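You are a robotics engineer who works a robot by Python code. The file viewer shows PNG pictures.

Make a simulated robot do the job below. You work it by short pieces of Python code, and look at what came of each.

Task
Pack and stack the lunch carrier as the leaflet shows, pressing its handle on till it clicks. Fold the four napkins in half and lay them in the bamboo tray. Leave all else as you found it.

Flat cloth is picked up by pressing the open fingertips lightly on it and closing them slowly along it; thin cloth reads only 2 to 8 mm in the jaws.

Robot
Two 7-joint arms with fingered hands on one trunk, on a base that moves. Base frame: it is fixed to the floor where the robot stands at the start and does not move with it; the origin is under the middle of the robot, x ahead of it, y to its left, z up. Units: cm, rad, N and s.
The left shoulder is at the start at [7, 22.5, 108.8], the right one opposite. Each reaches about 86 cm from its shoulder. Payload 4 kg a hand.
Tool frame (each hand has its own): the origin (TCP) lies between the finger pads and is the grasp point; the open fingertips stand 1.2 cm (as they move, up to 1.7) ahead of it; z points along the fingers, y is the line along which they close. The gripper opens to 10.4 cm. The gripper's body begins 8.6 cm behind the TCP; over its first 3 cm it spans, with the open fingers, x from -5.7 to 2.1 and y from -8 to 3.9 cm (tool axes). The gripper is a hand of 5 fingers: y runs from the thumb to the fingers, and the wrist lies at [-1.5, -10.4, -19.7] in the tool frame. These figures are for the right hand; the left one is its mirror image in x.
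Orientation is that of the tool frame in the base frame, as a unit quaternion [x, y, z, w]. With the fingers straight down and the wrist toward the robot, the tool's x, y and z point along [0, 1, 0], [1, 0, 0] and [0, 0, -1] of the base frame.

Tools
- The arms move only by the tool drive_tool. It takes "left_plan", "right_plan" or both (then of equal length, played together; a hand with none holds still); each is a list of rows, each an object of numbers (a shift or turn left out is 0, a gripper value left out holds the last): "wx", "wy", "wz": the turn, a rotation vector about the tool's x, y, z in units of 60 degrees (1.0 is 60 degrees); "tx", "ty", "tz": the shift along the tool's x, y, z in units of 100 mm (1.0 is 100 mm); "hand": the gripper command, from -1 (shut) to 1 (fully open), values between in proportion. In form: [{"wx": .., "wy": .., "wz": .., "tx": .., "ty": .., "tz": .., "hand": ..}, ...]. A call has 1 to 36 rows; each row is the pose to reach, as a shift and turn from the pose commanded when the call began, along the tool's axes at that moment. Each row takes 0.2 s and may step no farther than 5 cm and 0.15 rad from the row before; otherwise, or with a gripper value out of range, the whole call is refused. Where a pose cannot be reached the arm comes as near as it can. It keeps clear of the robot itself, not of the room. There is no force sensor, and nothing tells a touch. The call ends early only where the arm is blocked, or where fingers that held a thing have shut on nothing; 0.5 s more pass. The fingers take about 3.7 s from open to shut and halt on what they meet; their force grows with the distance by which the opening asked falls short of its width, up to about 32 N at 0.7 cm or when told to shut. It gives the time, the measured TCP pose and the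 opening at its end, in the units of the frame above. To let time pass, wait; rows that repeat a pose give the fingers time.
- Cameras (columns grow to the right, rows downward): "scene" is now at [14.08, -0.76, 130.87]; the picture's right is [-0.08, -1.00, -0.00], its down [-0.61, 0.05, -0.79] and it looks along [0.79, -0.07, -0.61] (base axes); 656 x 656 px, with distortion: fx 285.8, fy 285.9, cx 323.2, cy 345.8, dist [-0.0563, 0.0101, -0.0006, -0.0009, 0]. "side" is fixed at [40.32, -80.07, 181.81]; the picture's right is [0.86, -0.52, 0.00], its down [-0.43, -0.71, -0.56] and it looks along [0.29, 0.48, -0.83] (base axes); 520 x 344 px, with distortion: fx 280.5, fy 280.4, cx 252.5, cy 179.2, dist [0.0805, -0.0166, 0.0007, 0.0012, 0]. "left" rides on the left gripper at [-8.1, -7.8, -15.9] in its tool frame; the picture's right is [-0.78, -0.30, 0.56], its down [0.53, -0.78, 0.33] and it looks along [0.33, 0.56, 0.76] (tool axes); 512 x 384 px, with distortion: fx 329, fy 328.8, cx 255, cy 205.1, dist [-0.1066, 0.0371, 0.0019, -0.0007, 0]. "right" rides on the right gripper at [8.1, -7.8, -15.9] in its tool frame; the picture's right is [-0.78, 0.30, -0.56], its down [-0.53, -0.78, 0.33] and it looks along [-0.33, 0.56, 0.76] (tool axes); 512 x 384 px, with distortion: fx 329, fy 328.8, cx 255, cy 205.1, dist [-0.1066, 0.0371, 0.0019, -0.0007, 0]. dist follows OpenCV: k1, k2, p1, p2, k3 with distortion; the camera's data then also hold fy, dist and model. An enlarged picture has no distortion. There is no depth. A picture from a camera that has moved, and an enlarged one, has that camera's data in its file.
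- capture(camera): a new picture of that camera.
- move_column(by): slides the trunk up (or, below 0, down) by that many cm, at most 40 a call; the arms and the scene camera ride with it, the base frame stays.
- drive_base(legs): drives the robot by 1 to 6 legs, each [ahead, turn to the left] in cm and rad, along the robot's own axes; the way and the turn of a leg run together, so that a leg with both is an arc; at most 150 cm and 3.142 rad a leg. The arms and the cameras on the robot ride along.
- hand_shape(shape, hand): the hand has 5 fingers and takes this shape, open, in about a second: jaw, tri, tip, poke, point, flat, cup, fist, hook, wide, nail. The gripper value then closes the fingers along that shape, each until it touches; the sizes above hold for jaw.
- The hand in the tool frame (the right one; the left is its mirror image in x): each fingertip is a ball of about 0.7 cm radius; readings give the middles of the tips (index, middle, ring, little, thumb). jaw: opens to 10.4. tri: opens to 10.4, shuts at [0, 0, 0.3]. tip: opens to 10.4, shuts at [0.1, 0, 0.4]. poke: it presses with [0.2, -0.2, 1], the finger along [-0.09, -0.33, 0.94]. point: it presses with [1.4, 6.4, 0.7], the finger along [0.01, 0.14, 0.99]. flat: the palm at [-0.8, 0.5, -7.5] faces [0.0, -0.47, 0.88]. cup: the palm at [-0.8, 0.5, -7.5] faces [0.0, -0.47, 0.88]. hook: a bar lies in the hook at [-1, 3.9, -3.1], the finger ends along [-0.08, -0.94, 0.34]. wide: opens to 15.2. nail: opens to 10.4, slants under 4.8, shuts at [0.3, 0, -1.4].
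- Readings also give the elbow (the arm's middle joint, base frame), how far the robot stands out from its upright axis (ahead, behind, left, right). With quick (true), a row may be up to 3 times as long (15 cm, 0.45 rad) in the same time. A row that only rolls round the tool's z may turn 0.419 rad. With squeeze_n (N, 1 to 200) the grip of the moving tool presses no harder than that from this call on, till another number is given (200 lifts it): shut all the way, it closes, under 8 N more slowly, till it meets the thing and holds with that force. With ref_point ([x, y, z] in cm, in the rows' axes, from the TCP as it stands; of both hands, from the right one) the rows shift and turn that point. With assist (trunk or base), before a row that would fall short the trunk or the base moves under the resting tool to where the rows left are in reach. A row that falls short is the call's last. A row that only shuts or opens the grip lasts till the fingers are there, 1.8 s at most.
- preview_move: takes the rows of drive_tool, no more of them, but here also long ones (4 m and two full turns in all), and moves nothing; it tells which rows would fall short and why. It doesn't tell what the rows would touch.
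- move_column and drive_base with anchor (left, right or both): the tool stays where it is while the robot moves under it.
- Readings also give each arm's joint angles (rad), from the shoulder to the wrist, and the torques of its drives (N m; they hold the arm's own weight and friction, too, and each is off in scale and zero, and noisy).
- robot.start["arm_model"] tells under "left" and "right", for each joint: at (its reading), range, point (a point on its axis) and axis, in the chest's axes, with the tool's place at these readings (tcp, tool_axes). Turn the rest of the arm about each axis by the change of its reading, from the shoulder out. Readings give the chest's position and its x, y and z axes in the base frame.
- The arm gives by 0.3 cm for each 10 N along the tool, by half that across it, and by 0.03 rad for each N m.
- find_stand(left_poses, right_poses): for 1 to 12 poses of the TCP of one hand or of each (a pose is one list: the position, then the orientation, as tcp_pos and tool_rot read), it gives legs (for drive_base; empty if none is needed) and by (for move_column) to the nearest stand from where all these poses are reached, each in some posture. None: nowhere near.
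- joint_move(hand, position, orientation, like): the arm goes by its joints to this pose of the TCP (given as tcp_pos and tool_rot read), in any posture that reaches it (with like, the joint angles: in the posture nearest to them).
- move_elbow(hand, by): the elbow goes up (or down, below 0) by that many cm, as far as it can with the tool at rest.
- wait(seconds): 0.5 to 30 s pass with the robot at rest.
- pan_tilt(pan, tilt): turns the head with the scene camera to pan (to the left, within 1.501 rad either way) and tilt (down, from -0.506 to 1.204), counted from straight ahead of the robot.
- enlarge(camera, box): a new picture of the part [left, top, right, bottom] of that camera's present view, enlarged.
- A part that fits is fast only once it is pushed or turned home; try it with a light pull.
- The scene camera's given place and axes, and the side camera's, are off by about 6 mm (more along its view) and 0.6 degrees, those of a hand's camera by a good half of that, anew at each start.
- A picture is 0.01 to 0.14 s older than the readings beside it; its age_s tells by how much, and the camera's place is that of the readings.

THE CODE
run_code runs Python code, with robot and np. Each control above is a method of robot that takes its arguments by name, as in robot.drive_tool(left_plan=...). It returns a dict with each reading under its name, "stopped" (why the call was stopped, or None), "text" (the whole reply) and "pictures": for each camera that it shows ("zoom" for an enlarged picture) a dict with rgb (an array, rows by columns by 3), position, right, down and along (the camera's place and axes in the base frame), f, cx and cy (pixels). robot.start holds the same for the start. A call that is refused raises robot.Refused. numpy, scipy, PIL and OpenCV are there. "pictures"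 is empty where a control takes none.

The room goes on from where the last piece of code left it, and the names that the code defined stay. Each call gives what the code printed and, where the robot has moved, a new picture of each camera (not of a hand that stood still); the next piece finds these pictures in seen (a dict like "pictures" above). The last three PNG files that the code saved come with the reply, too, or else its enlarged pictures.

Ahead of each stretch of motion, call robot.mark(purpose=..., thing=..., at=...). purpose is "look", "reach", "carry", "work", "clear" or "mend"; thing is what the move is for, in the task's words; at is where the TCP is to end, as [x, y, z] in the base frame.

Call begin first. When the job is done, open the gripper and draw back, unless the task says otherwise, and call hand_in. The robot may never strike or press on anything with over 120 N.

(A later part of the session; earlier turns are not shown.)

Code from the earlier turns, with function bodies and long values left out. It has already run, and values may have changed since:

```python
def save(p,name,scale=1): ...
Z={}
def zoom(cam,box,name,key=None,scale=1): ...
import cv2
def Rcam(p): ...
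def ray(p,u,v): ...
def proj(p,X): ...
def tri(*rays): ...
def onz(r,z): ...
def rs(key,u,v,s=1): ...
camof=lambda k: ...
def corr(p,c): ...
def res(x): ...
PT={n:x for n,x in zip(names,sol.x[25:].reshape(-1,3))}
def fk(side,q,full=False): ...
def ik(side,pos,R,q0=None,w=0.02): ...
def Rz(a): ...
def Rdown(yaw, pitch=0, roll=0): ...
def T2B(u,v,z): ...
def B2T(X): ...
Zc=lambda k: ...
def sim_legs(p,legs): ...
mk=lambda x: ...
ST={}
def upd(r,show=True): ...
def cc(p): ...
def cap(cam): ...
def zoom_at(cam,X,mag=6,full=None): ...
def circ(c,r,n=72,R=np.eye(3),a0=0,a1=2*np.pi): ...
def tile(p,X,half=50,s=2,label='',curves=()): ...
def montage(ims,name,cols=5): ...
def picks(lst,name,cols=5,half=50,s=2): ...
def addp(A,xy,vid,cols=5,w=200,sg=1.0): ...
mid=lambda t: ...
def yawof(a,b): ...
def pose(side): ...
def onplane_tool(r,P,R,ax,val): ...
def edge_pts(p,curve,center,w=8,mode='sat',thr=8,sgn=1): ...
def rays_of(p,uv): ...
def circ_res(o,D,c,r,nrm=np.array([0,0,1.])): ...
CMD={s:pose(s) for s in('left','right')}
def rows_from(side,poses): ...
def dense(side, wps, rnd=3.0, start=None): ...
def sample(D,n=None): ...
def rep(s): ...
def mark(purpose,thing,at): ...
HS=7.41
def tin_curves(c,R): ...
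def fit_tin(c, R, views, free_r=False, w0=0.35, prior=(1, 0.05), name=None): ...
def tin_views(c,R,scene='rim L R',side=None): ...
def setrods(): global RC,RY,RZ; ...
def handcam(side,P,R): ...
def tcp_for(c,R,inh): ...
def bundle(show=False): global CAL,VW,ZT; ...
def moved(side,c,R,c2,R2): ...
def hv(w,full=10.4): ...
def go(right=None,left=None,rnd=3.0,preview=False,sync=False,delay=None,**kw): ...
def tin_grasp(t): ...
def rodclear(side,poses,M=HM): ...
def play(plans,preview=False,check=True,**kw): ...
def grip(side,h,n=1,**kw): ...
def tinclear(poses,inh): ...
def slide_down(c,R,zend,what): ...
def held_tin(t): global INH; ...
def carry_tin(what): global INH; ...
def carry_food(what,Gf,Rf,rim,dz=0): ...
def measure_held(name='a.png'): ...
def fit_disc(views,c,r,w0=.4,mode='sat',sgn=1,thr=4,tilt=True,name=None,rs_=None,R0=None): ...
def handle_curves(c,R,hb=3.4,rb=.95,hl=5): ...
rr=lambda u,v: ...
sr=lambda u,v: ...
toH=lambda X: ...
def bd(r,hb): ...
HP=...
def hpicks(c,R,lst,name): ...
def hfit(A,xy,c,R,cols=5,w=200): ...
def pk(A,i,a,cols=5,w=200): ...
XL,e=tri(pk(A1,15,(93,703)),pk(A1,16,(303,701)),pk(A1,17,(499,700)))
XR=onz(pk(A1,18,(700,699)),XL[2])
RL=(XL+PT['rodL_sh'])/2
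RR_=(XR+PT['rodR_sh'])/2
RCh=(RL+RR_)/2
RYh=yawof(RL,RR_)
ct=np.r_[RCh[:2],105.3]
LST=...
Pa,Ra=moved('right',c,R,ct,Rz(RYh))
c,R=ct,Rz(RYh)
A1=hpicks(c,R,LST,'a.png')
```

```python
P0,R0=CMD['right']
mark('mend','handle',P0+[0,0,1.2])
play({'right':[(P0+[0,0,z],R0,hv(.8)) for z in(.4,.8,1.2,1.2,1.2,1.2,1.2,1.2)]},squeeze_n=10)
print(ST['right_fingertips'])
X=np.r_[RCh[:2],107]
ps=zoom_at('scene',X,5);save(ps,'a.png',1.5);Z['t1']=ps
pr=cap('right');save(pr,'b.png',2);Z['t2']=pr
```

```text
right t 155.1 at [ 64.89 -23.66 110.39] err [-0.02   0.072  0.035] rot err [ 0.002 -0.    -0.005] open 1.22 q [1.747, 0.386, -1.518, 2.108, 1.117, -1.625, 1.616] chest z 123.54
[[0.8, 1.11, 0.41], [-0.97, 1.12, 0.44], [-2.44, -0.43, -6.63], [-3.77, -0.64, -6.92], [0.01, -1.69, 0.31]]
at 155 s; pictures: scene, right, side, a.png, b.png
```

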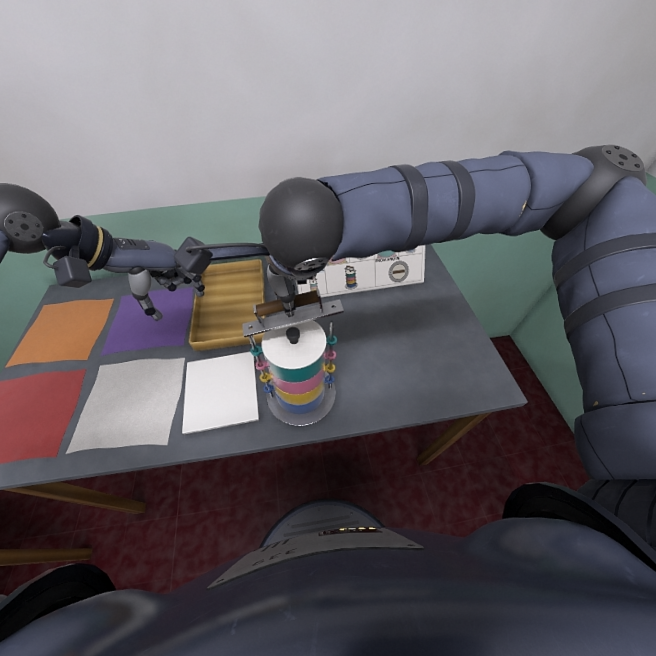

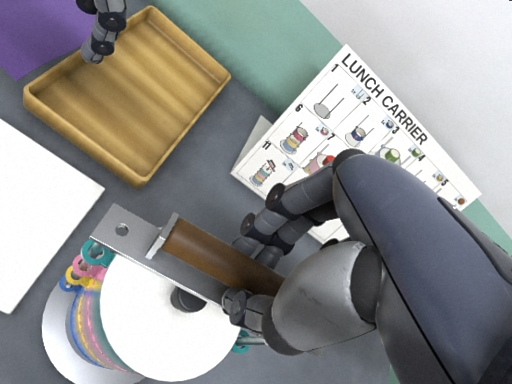

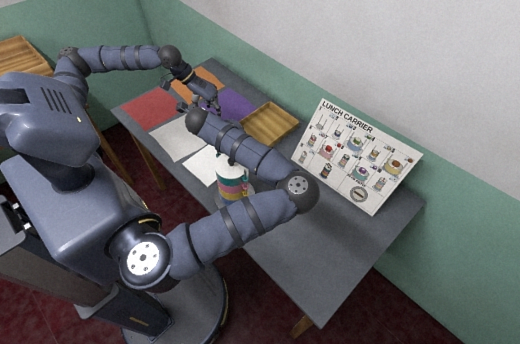

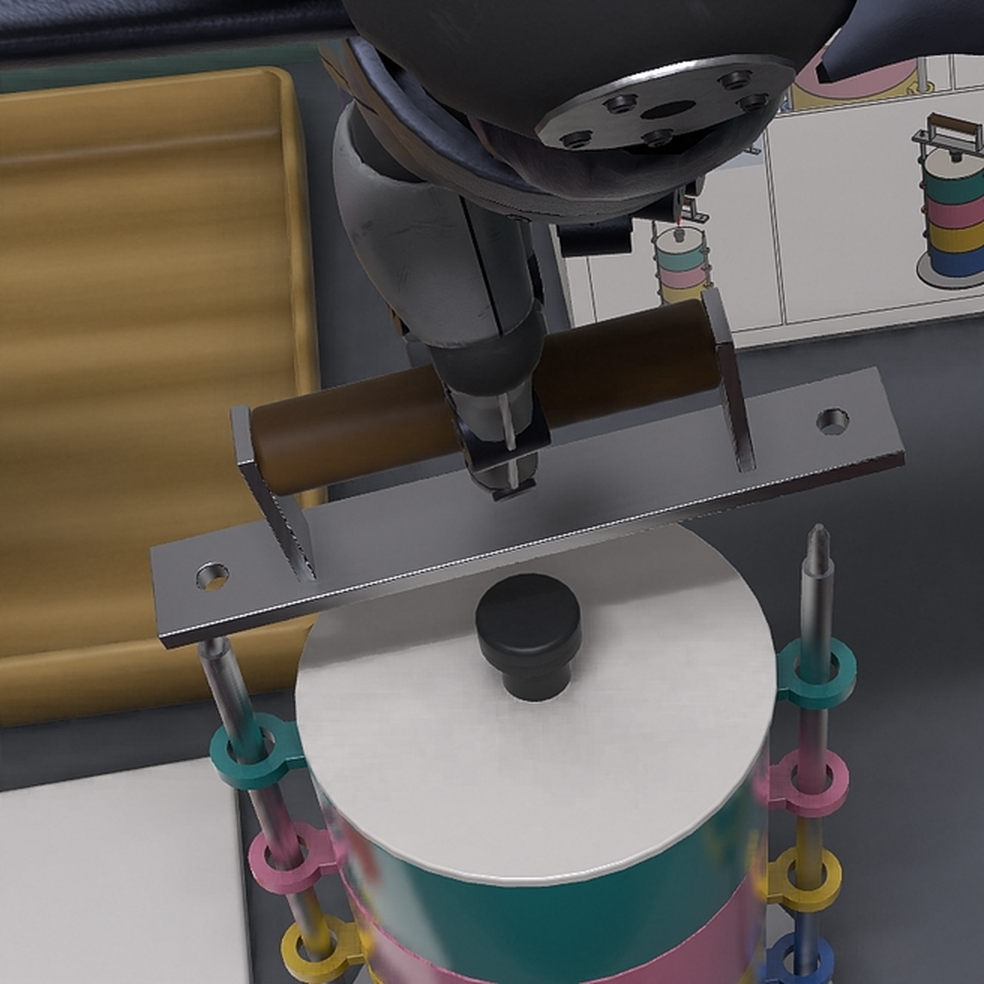

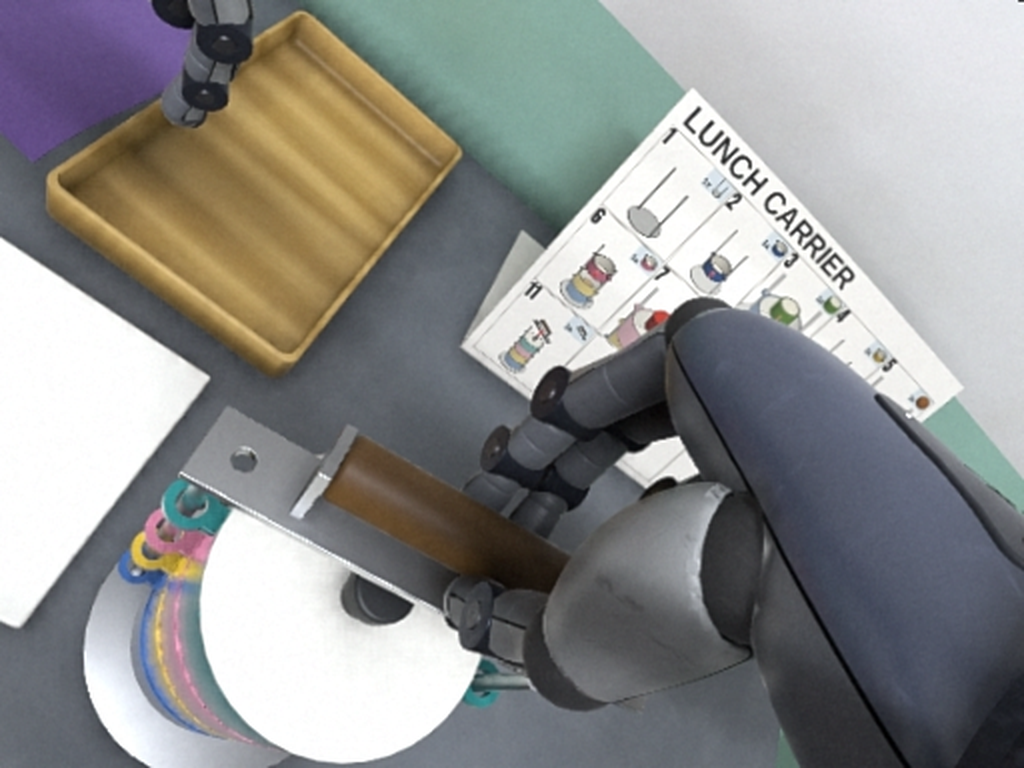

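```python
A=[('h_'+n,Z['t1'],(0,0,1.5)) for n in('holeL','holeR','cLn','cRn','pLon','pRon')]+[('h_'+n,Z['t2'],(0,0,2)) for n in('holeL','cLn','cLf','pLon','pLof')]
c,R=hfit(A,[(212,576),(833,420),(160,637),(904,452),(238,462),(734,341),(244,459),(180,472),(227,406),(320,472),(350,426)],np.r_[RCh[:2],106.5],Rz(.35),cols=1,w=0)
a=zoom_at('right',c+R@HP['holeL'],6)
r=upd(robot.wait(seconds=1.0));print(ST['right_fingertips'],ST['right_tcp_pos'])
b=zoom_at('right',c+R@HP['holeL'],6)
g=lambda p:cv2.cvtColor(p['rgb'],cv2.COLOR_RGB2GRAY).astype(np.float32)[110:270,170:340]
print(cv2.phaseCorrelate(g(a),g(b)),a['cx']-b['cx'],a['cy']-b['cy'])
A1=hpicks(c,R,LST,'a.png')
```

```text
handle [ 65.063 -24.087 106.526] tilt [-0.087  0.104] yaw 0.2671 res [-0.4 -0.   0.   0.9 -0.4 -1.  -0.7 -0.9  0.5  0.2 -1.9  0.   0.3  1.1  0.7  0.7  0.9  0.5  0.3  0.7 -0.2 -0.3]
[[0.8, 1.11, 0.41], [-0.97, 1.12, 0.44], [-2.44, -0.43, -6.63], [-3.77, -0.64, -6.92], [0.01, -1.69, 0.31]] [64.89, -23.66, 110.39]
((0.012564515049106717, -0.006817360327843858), 0.9337635846932729) 0.0 0.0
at 156 s; pictures: scene, side, a.png
```

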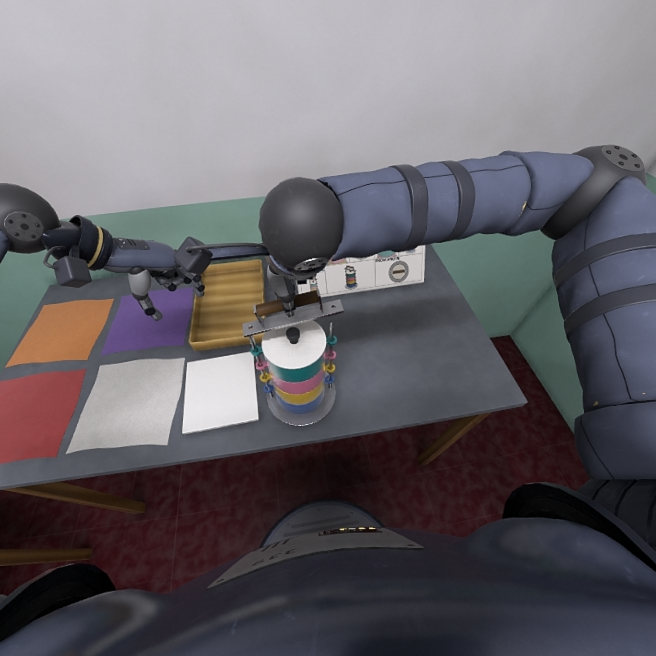

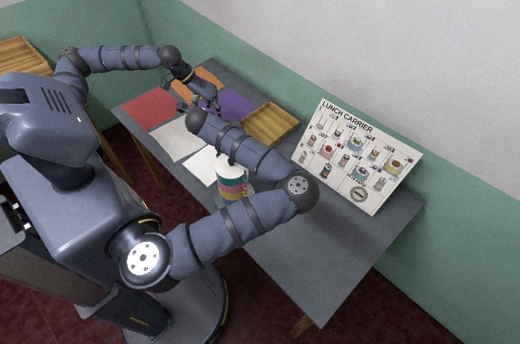

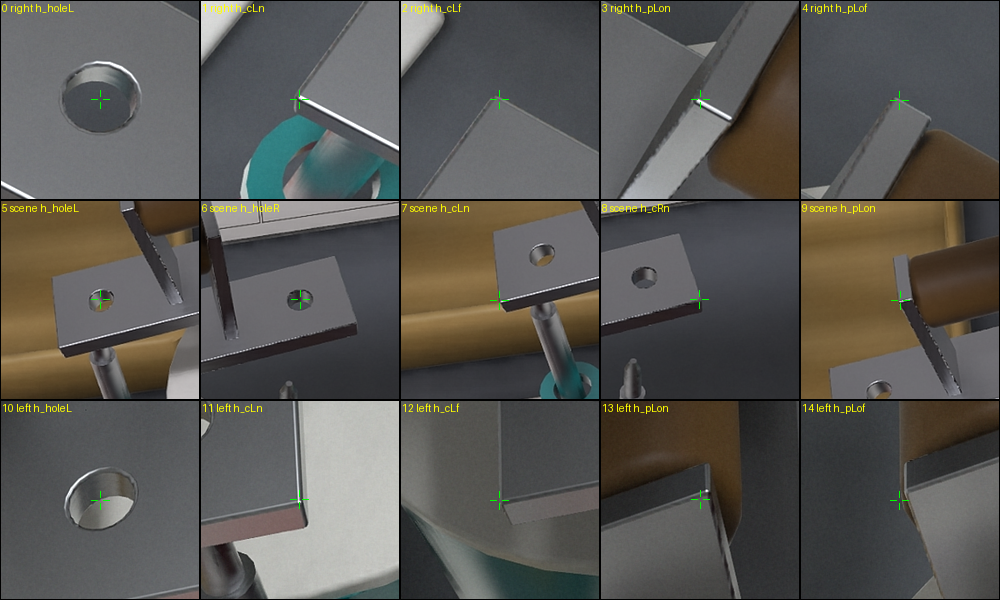

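```python
c,R=hfit(A1,[(100,98),(299,97),(499,97),(697,99),(899,98),(101,300),(300,299),(500,302),(700,300),(900,301),(101,499),(299,502),(501,503),(707,492),(905,491)],c,R)
Pa,Ra=moved('right',c,R,ct,Rz(RYh))
mark('carry','handle',Pa)
go(right=[(Pa,Ra,None,1.0)])
c,R=ct,Rz(RYh);print(ST['right_fingertips'])
A1=hpicks(c,R,LST+[('right','rodL_sh'),('left','rodL_sh'),('scene','rodL_sh'),('scene','rodR_sh'),('right','holeR')],'a.png')
```

```text
handle [ 65.045 -24.081 106.562] tilt [-0.097  0.102] yaw 0.2662 res [-0.1  0.7 -0.   0.5  0.1  0.3  0.   0.9 -0.3  1.1 -1.  -0.7 -0.1  0.2 -0.5 -1.2 -0.3 -0.2 -0.2  0.2 -0.4 -0.1  0.2 -0.8 -0.5 -1.3 -0.5  1.1 -0.3  1.3]
right t 157.7 at [ 64.91 -23.73 109.18] err [-0.008  0.005  0.077] rot err [-0.002 -0.002  0.002] open 1.11 q [1.695, 0.452, -1.504, 2.115, 1.134, -1.536, 1.662] chest z 123.51
[[0.8, 1.11, 0.41], [-0.73, 1.2, 0.44], [-2.44, -0.43, -6.63], [-3.77, -0.64, -6.92], [-0.03, -1.78, 0.26]]
at 158 s; pictures: scene, right, side, a.png
```

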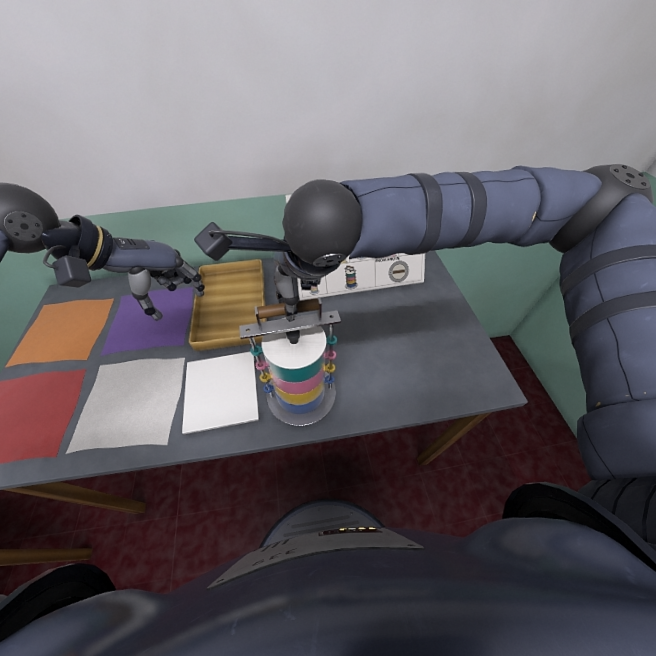

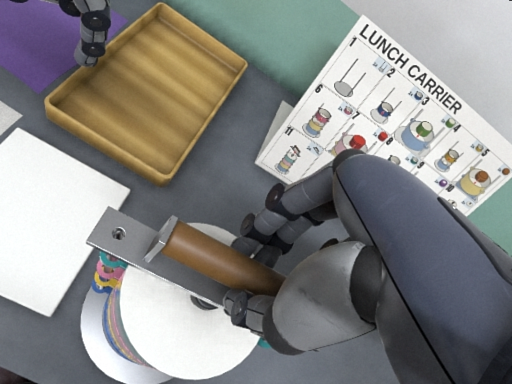

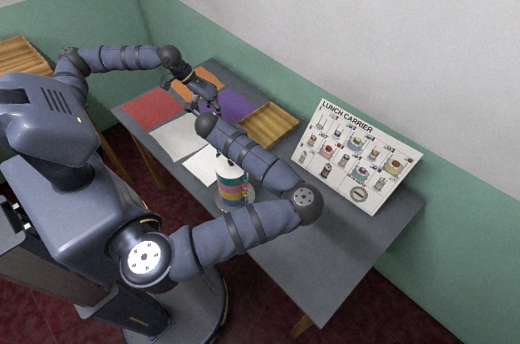

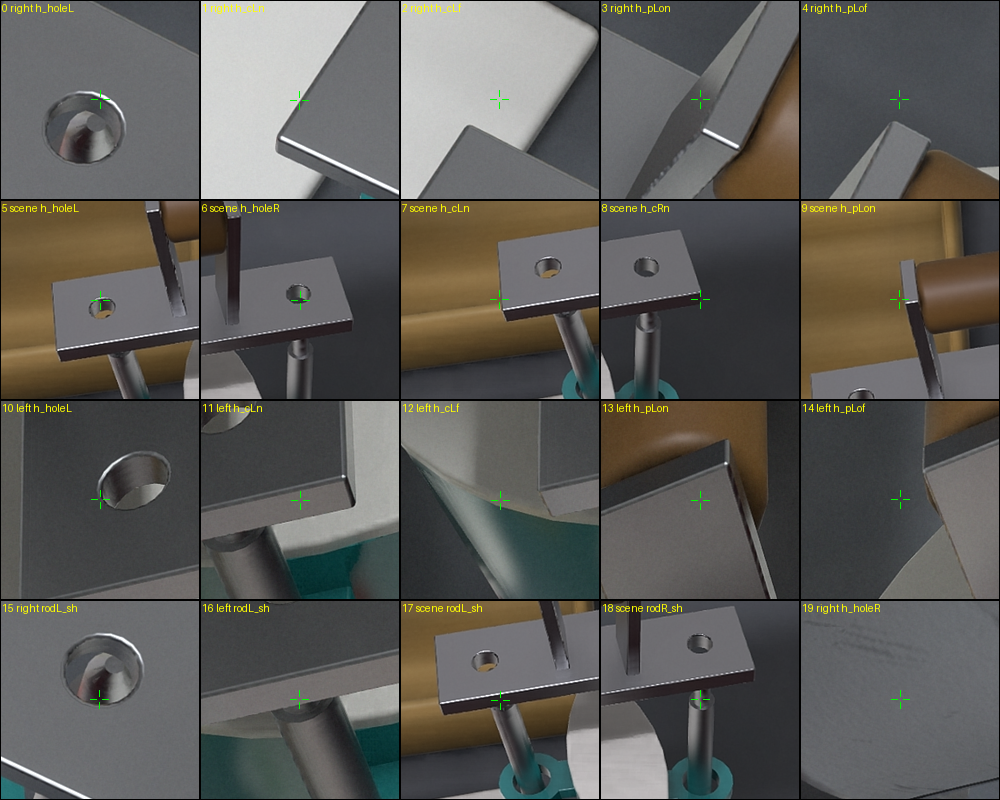

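```python
c,R=hfit(A1,[(84,128),(279,136),(469,124),(703,130),(893,121),(102,307),(298,293),(504,310),(700,293),(906,304),(134,480),(346,478),(539,490),(727,464),(925,471)],c,R)
Pa,Ra=moved('right',c,R,np.r_[RCh[:2],105.15],Rz(RYh))
mark('carry','handle',Pa-[0,0,.9])
play({'right':[(Pa+[0,0,z],Ra,None) for z in(0,-.05,-.45,-.9)]})
c,R=np.r_[RCh[:2],104.25],Rz(RYh);print(ST['right_fingertips'])
A1=hpicks(c,R,LST,'a.png')
```

```text
handle [ 64.675 -23.713 105.324] tilt [ 0.005 -0.02 ] yaw 0.2762 res [-0.6  0.4  0.4  0.7  0.9  0.5 -0.   0.9  0.5  1.1 -1.4  0.   0.3  0.3 -1.3 -1.1 -0.2 -1.  -0.4 -0.1 -0.2  0.2 -0.4 -1.3 -0.5 -1.2  0.1  0.9 -0.2  1. ]
right t 159.0 at [ 64.93 -23.62 108.1 ] err [0.018 0.025 0.07 ] rot err [-0.    -0.006  0.003] open 1.16 q [1.686, 0.422, -1.529, 2.11, 1.105, -1.576, 1.724] chest z 123.51
[[0.8, 1.11, 0.41], [-0.93, 1.25, 0.39], [-2.44, -0.43, -6.63], [-3.77, -0.64, -6.92], [-0.02, -1.73, 0.25]]
at 159 s; pictures: scene, right, side, a.png
```

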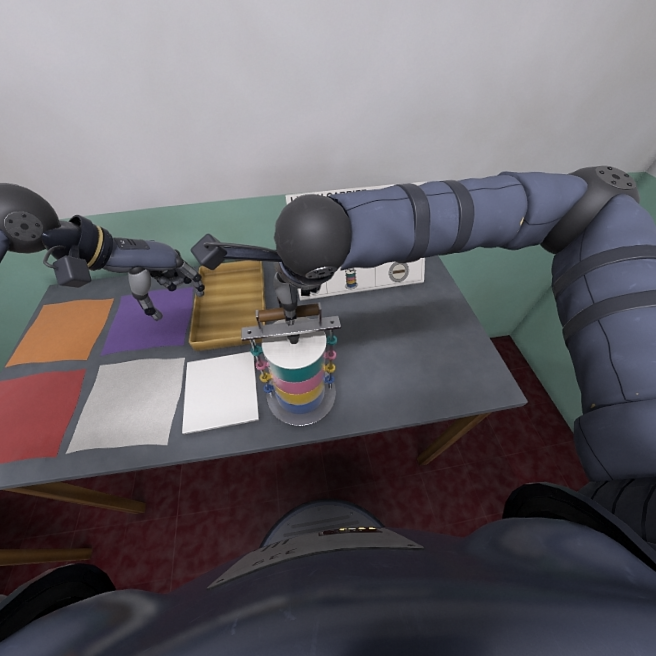

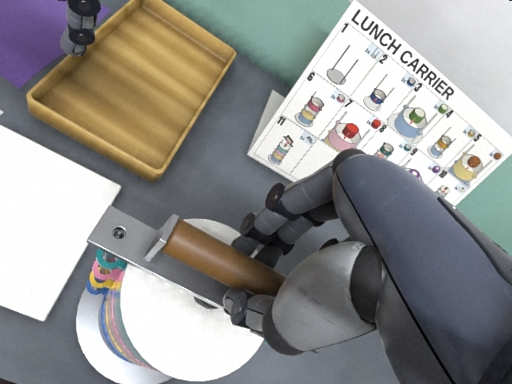

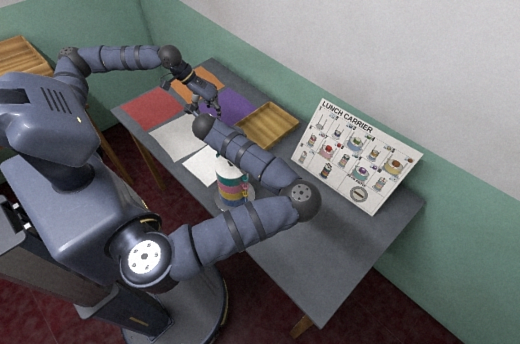

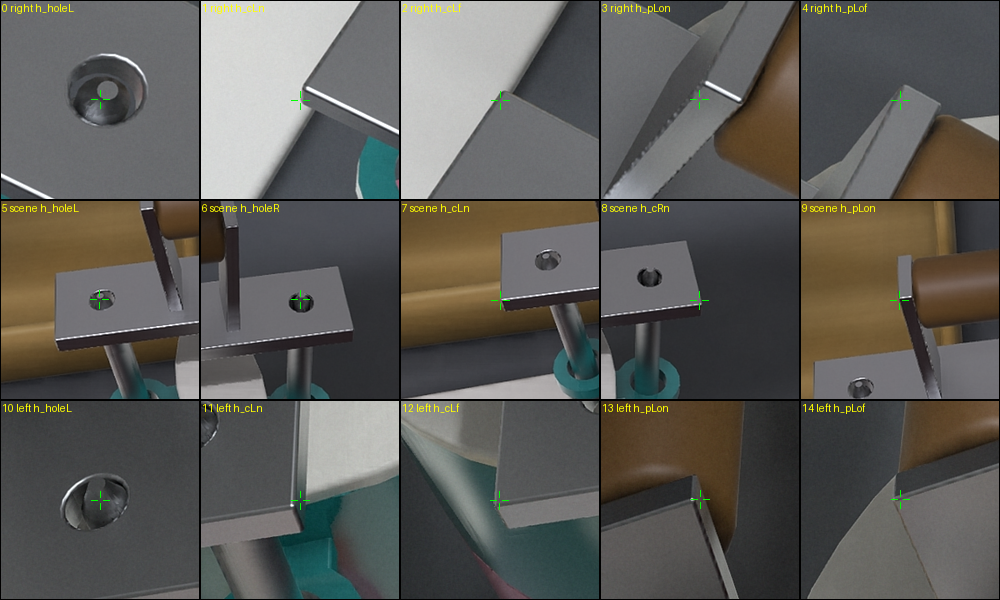

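```python
P0,R0=CMD['right']
mark('work','handle',P0-[0,0,1.4])
play({'right':[(P0+[0,0,z],R0,None) for z in(-.3,-.6,-.9,-1.15,-1.4)]})
print(ST['right_fingertips'],ST['right_joint torques'])
c,R=np.r_[RCh[:2],103.47],Rz(RYh)
A1=hpicks(c,R,LST,'a.png')
```

```text
right t 160.4 at [ 64.83 -23.58 106.71] err [-0.082  0.065  0.08 ] rot err [-0.    -0.006  0.004] open 1.0 q [1.66, 0.421, -1.552, 2.115, 1.066, -1.564, 1.737] chest z 123.51
[[0.81, 0.93, 0.31], [-0.9, 0.52, 0.19], [-2.44, -0.43, -6.63], [-3.77, -0.64, -6.92], [-0.08, -0.96, 0.12]] [14.76, 0.55, 6.17, -1.22, -1.08, -0.08, -0.06]
at 160 s; pictures: scene, right, side, a.png
```

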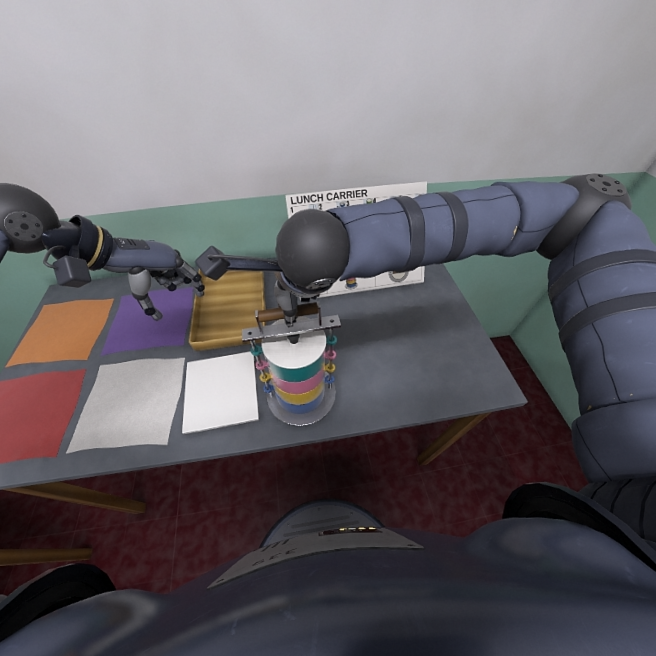

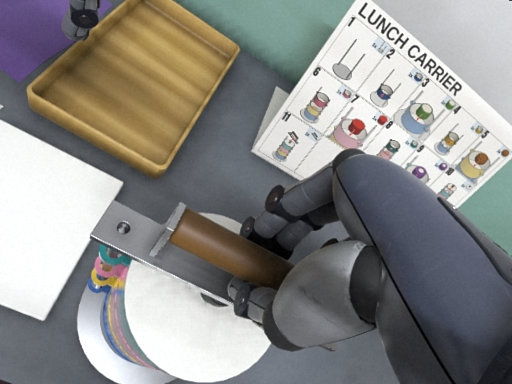

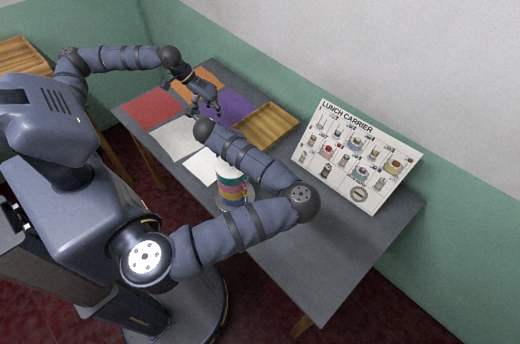

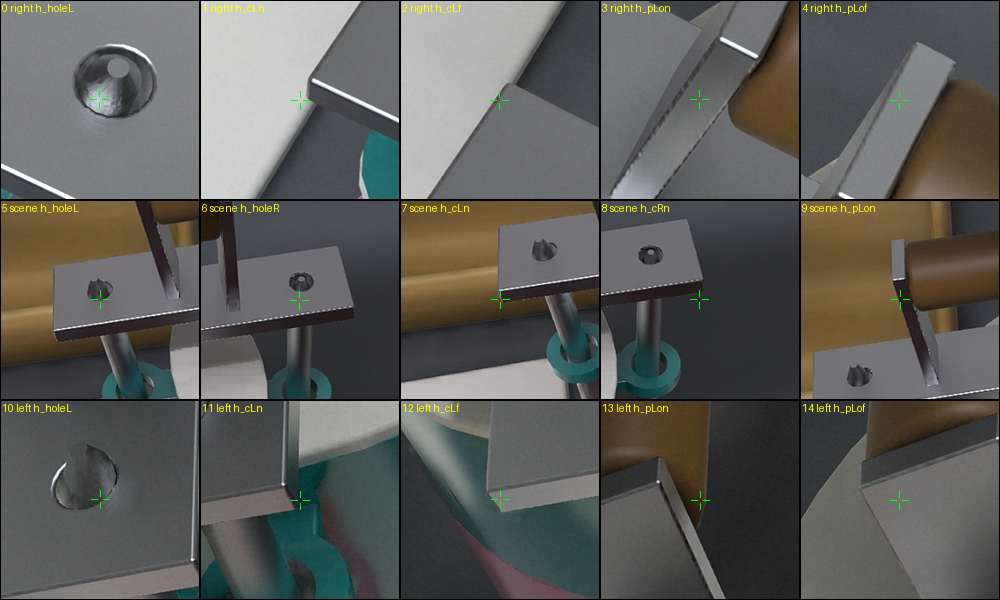

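```python
c,R=hfit(A1,[(116,81),(312,78),(509,83),(721,39),(917,42),(100,289),(301,281),(500,292),(702,280),(893,280),(84,482),(286,486),(487,492),(659,458),(861,489)],c,R)
P0,R0=CMD['right'];Rv=Rdown(RYh)
Pt=np.r_[RCh[:2],111.2]
mark('work','handle',Pt)
grip('right',hv(3.4))
go(right=[(P0+[0,0,2.8],None,hv(3.4),1.5),(Pt,Rv,hv(2.4),1.5)],rnd=.5)
print(ST['right_fingertips'])
A1=hpicks(c,R,LST,'a.png')
```

```text
handle [ 64.773 -23.706 104.073] tilt [0.042 0.041] yaw 0.2187 res [-0.9  0.5  0.1  0.8  1.   0.5 -0.1  0.9  0.4  1.4 -1.1  0.   0.1  0.2 -0.9 -2.2 -0.2 -0.8  0.   0.1 -0.2 -0.1 -0.9 -1.1 -0.6 -1.4 -0.1  7.8 -0.3  0.8]
right t 161.9 at [ 64.96 -23.58 106.76] err [0.048 0.065 0.13 ] rot err [-0.    -0.006  0.004] open 3.35 q [1.66, 0.421, -1.55, 2.114, 1.068, -1.564, 1.735] chest z 123.51
right t 163.7 at [ 64.71 -23.64 111.35] err [0.025 0.045 0.15 ] rot err [-0.003 -0.    -0.003] open 2.65 q [1.768, 0.353, -1.504, 2.084, 1.157, -1.689, 1.686] chest z 123.51
[[0.9, 1.9, 0.44], [-0.84, 1.9, 0.27], [-2.47, -0.6, -5.65], [-3.6, -0.88, -6.22], [-0.01, -1.86, 0.33]]
at 164 s; pictures: scene, right, side, a.png
```

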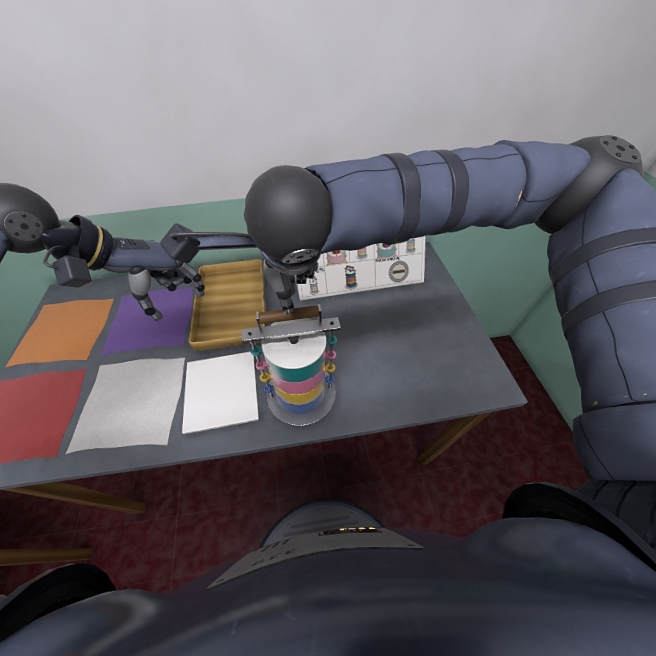

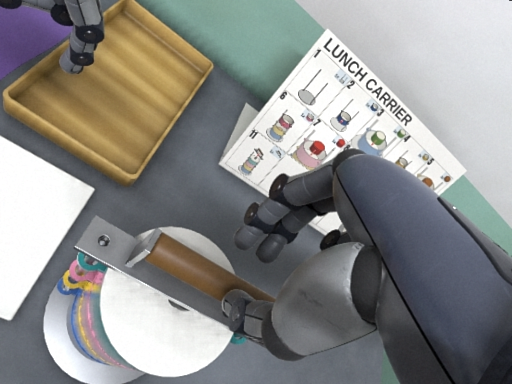

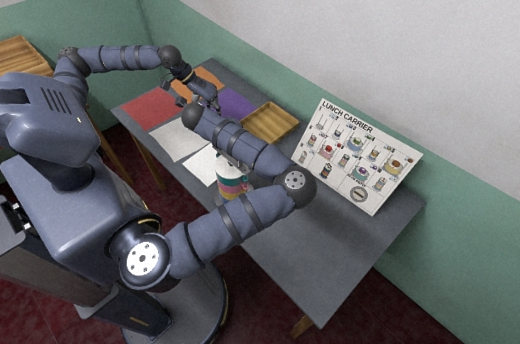

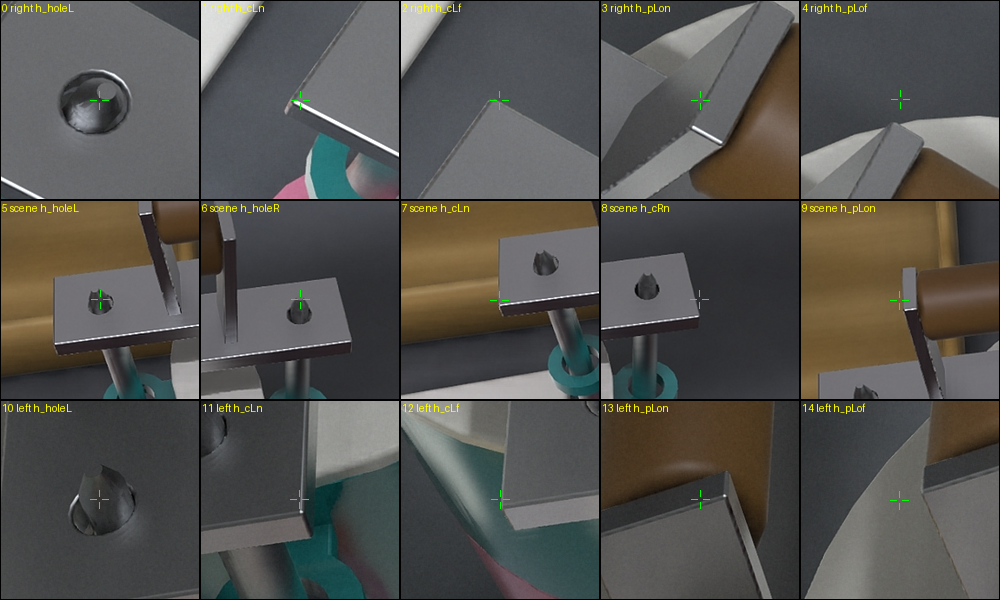

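```python
c,R=hfit(A1,[(94,102),(291,101),(492,98),(692,127),(893,123),(101,303),(299,312),(499,305),(697,316),(904,310),(102,509),(301,512),(506,508),(724,496),(923,491)],c,R)
CH0=(c.copy(),R.copy())
bar=c+R@[0,0,3.68];print('bar',bar)
T0=np.array(ST['right_joint torques'])
Pt=np.r_[bar[:2],bar[2]+1.52+.35]   # tips just touching
play({'right':[(Pt+[0,0,z],Rv,-1) for z in(1.4,1.1,.8,.6,.4,.2,0,-.3,-.6,-.9,-1.1)]},squeeze_n=20)
print(ST['right_fingertips'],np.array(ST['right_joint torques'])-T0)
A1=hpicks(c,R,LST,'a.png')
```

```text
handle [ 64.747 -23.665 103.729] tilt [0.006 0.003] yaw 0.2176 res [-0.4 -0.3  0.8  0.2  0.9  0.3 -0.2  0.1  0.1  0.3 -1.4 -0.2 -0.3  0.5  0.1 -0.9  0.3 -1.   0.4  0.2  0.5 -0.3  0.5 -0.7 -1.4 -1.1  0.2  1.5 -0.2  1.8]
bar [ 64.768 -23.654 107.409]
right t 166.4 at [ 64.8  -23.38 109.43] err [0.032 0.274 1.251] rot err [ 0.01  -0.013 -0.002] open 0.0 q [1.74, 0.354, -1.552, 2.098, 1.096, -1.655, 1.714] chest z 123.62
[[0.38, 0.12, 0.29], [-1.25, 0.15, 0.18], [-2.46, -0.68, -6.2], [-3.71, -0.7, -6.84], [-0.33, -0.42, 0.2]] [-8.64  0.21 -7.59  2.03  2.68 -0.44 -0.32]
at 166 s; pictures: scene, right, side, a.png
```

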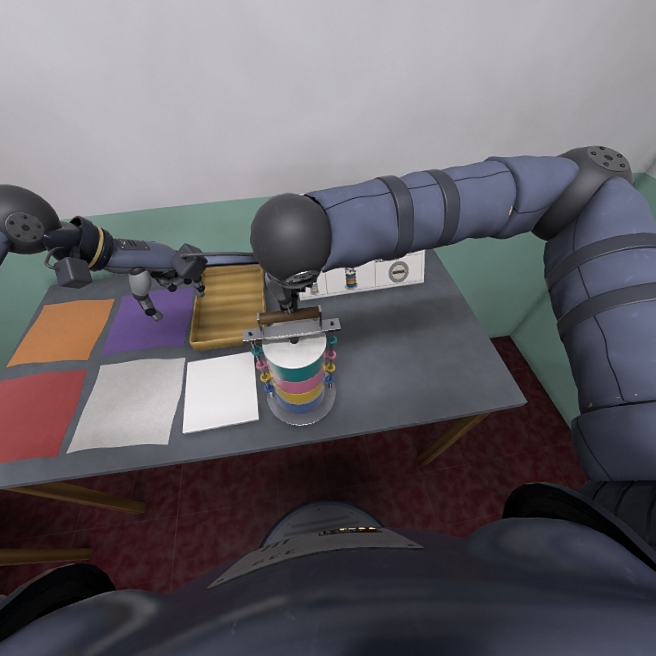

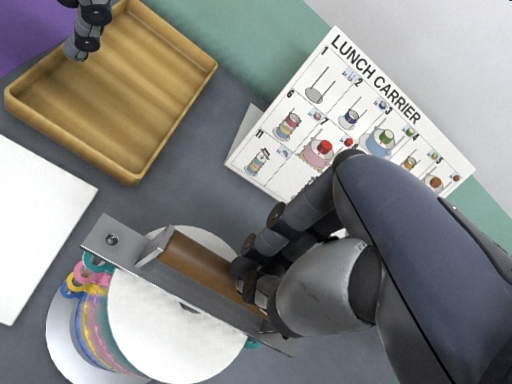

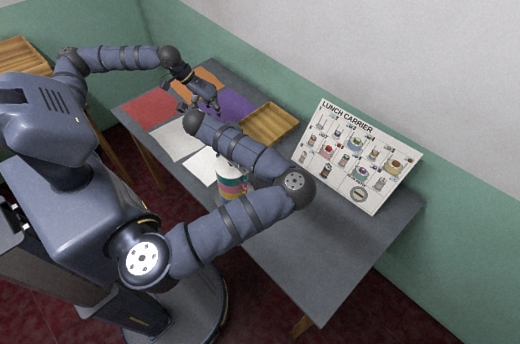

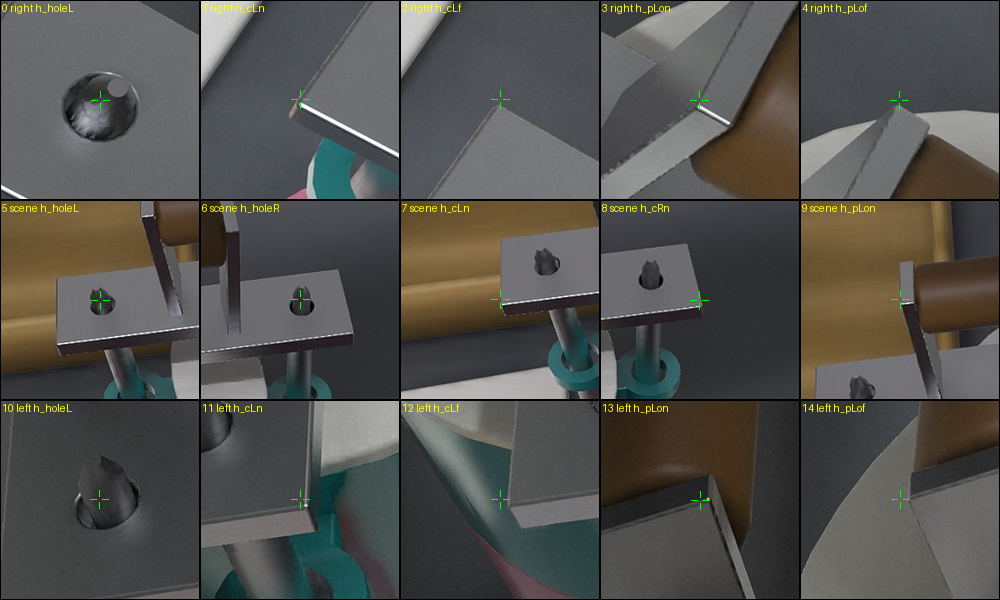

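```python
c,R=hfit(A1,[(100,106),(299,104),(499,106),(697,106),(899,105),(102,302),(302,305),(502,305),(701,307),(903,303),(107,502),(306,505),(510,505),(708,499),(909,497)],c,R)
print(c+R@HP['holeL'],c+R@HP['holeR'])
ims=[];AA=[]
for cam,n in[('left','cLn'),('scene','cLn'),('scene','cRn'),('right','cLn')]:
    X=c+R@HP[n];p=zoom_at(cam,X)
    im,o=tile(p,X,50,5,cam+n,[[X-[0,0,t] for t in(0,.4,.5,.6,.7)]]);ims.append(im)
montage(ims,'a.png',2)
```

```text
handle [ 64.673 -23.708 103.618] tilt [ 0.008 -0.   ] yaw 0.2128 res [-0.8  0.6 -0.1  0.4  0.2  0.1  0.1  0.8 -0.3  1.1 -0.2  1.  -0.3  0.3 -0.2 -1.6  0.  -0.6 -0.3  0.1 -1.  -0.5 -0.2 -1.1 -1.2 -1.4 -0.3  0.8 -0.5  1. ]
[ 63.108 -16.465 103.631] [ 66.238 -30.951 103.605]
at 166 s; pictures: a.png
```

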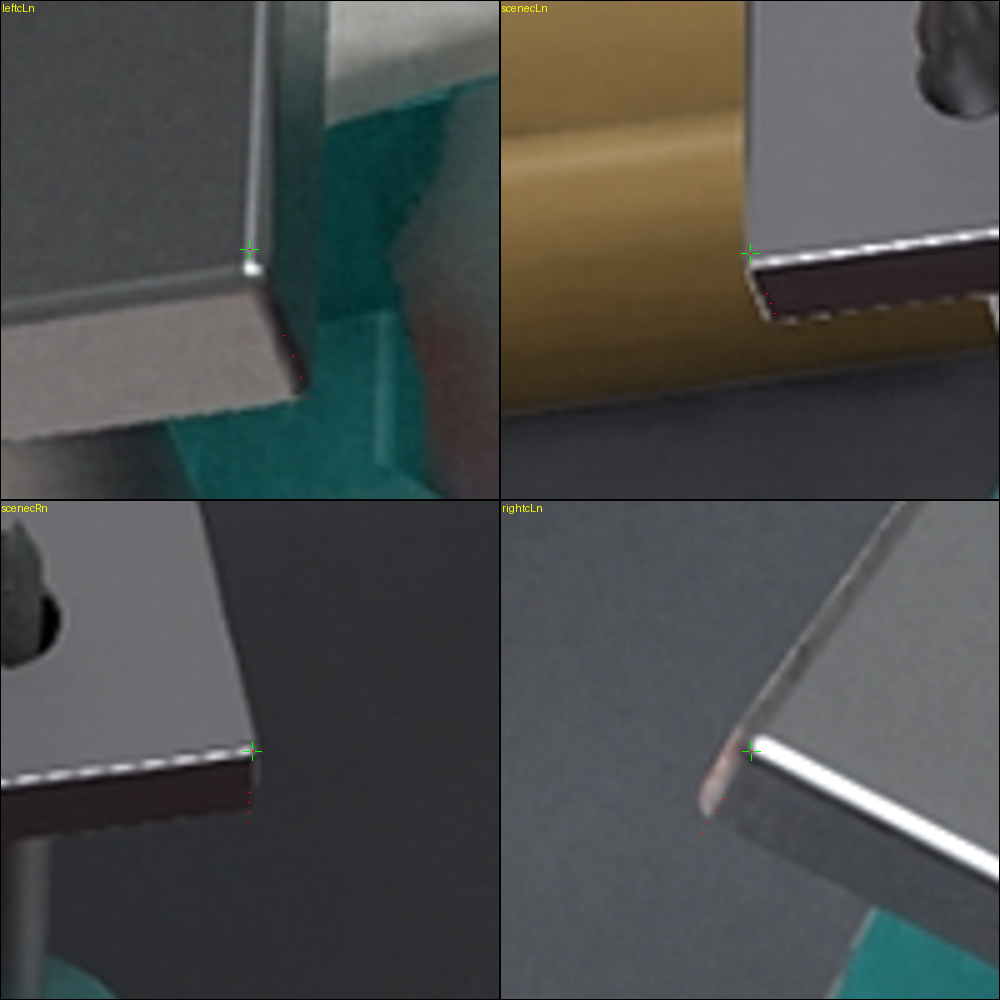

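```python
CH1=(c.copy(),R.copy())
bar=c+R@[0,0,3.68];Pt=np.r_[bar[:2],bar[2]+.3]
mark('work','handle',Pt+[0,0,.5])
play({'right':[(np.r_[bar[:2],z],Rv,h) for z,h in((109.0,-1),(109.8,-1),(110.0,hv(1.5)),(110.0,hv(3.3)),(110.0,hv(3.3)),(109.7,hv(3.3)),(109.2,hv(3.3)),(108.5,hv(3.3)),(107.9,hv(3.3)),(Pt[2],hv(3.3)))]},squeeze_n=10)
grip('right',hv(.8),n=4);print(ST['right_fingertips'])
L5=[('right','holeL'),('scene','holeL'),('scene','holeR'),('left','holeL'),('left','cLn')]
A0=hpicks(c,R,L5,'b.png');T0=np.array(ST['right_joint torques'])
play({'right':[(Pt+[0,0,z],Rv,None) for z in(.2,.4,.55)]})
print(ST['right_fingertips'],np.array(ST['right_joint torques'])-T0)
A1=hpicks(c,R,L5+[('left','rodL_bot'),('side','rodR_bot')],'a.png')
```

```text
right t 169.3 at [ 64.67 -23.67 107.7 ] err [-0.032  0.038  0.102] rot err [-0.003 -0.    -0.003] open 3.4 q [1.709, 0.353, -1.571, 2.108, 1.07, -1.656, 1.728] chest z 123.61
right t 170.8 at [ 64.67 -23.68 107.65] err [-0.032  0.028  0.052] rot err [-0.003 -0.    -0.003] open 1.86 q [1.709, 0.353, -1.573, 2.108, 1.07, -1.656, 1.726] chest z 123.61
[[0.86, 1.49, 0.28], [-0.94, 1.48, 0.34], [-2.51, -0.72, -6.42], [-3.66, -0.77, -6.8], [0.0, -1.36, 0.21]]
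right t 171.8 at [ 64.69 -23.67 108.04] err [-0.012  0.038 -0.108] rot err [-0.003 -0.    -0.003] open 1.73 q [1.714, 0.353, -1.564, 2.107, 1.079, -1.66, 1.723] chest z 123.61
[[0.94, 1.59, 0.36], [-0.94, 1.48, 0.34], [-2.52, -0.48, -6.59], [-3.65, -0.51, -7.12], [0.0, -1.36, 0.21]] [ 2.07  0.06  1.4  -0.47 -0.31 -0.02  0.01]
at 172 s; pictures: scene, right, side, b.png, a.png
```

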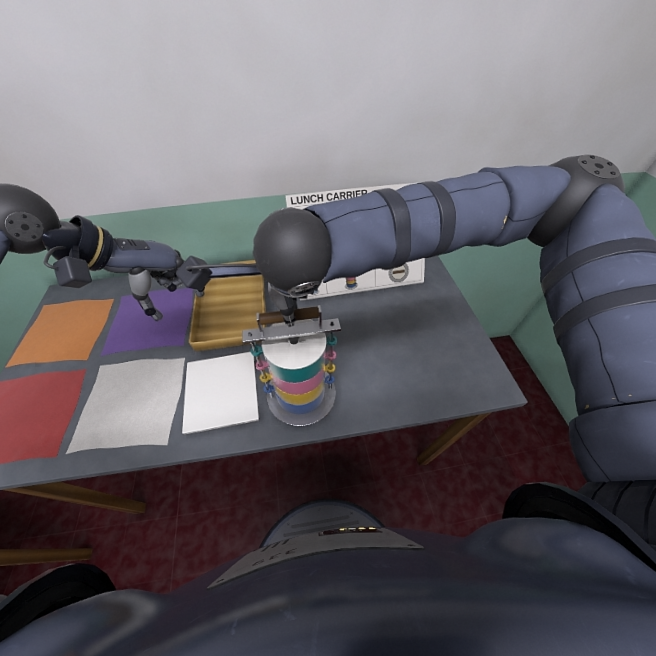

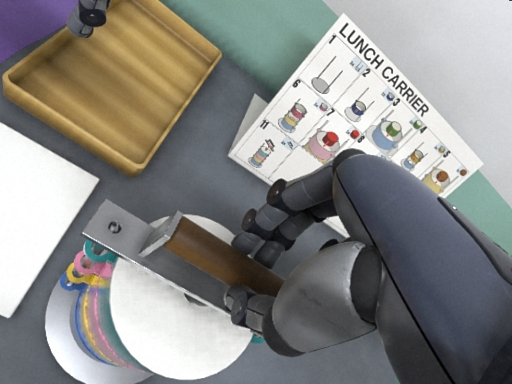

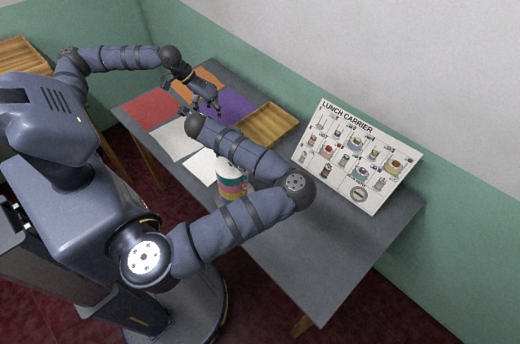

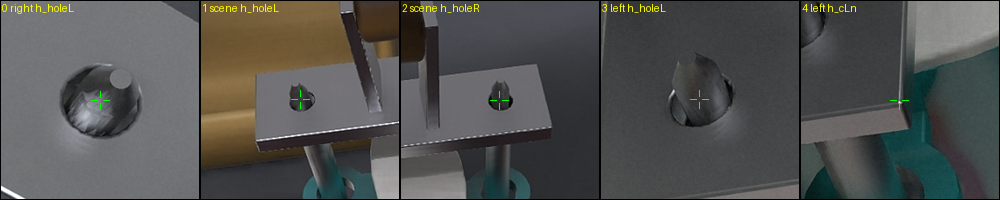

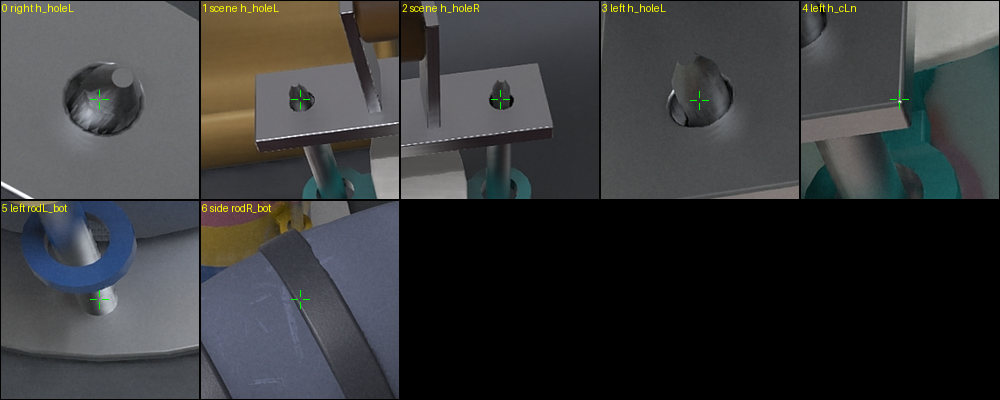

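```python
play({'right':[(Pt+[0,0,z],Rv,None) for z in(.7,.85)]})
print(ST['right_fingertips'],np.array(ST['right_joint torques'])-T0)
A1=hpicks(c,R,L5+[('left','rodL_bot')],'a.png')
```

```text
right t 172.7 at [ 64.69 -23.63 108.64] err [-0.012  0.078  0.192] rot err [ 0.    -0.003 -0.003] open 1.59 q [1.723, 0.353, -1.553, 2.103, 1.089, -1.665, 1.716] chest z 123.62
[[0.8, 1.25, 0.34], [-0.91, 1.32, 0.3], [-2.48, -0.47, -6.45], [-3.74, -0.63, -7.02], [0.02, -1.23, 0.21]] [-0.64  0.69 -1.03  0.45  0.56 -0.1  -0.06]
at 173 s; pictures: scene, right, side, a.png
```

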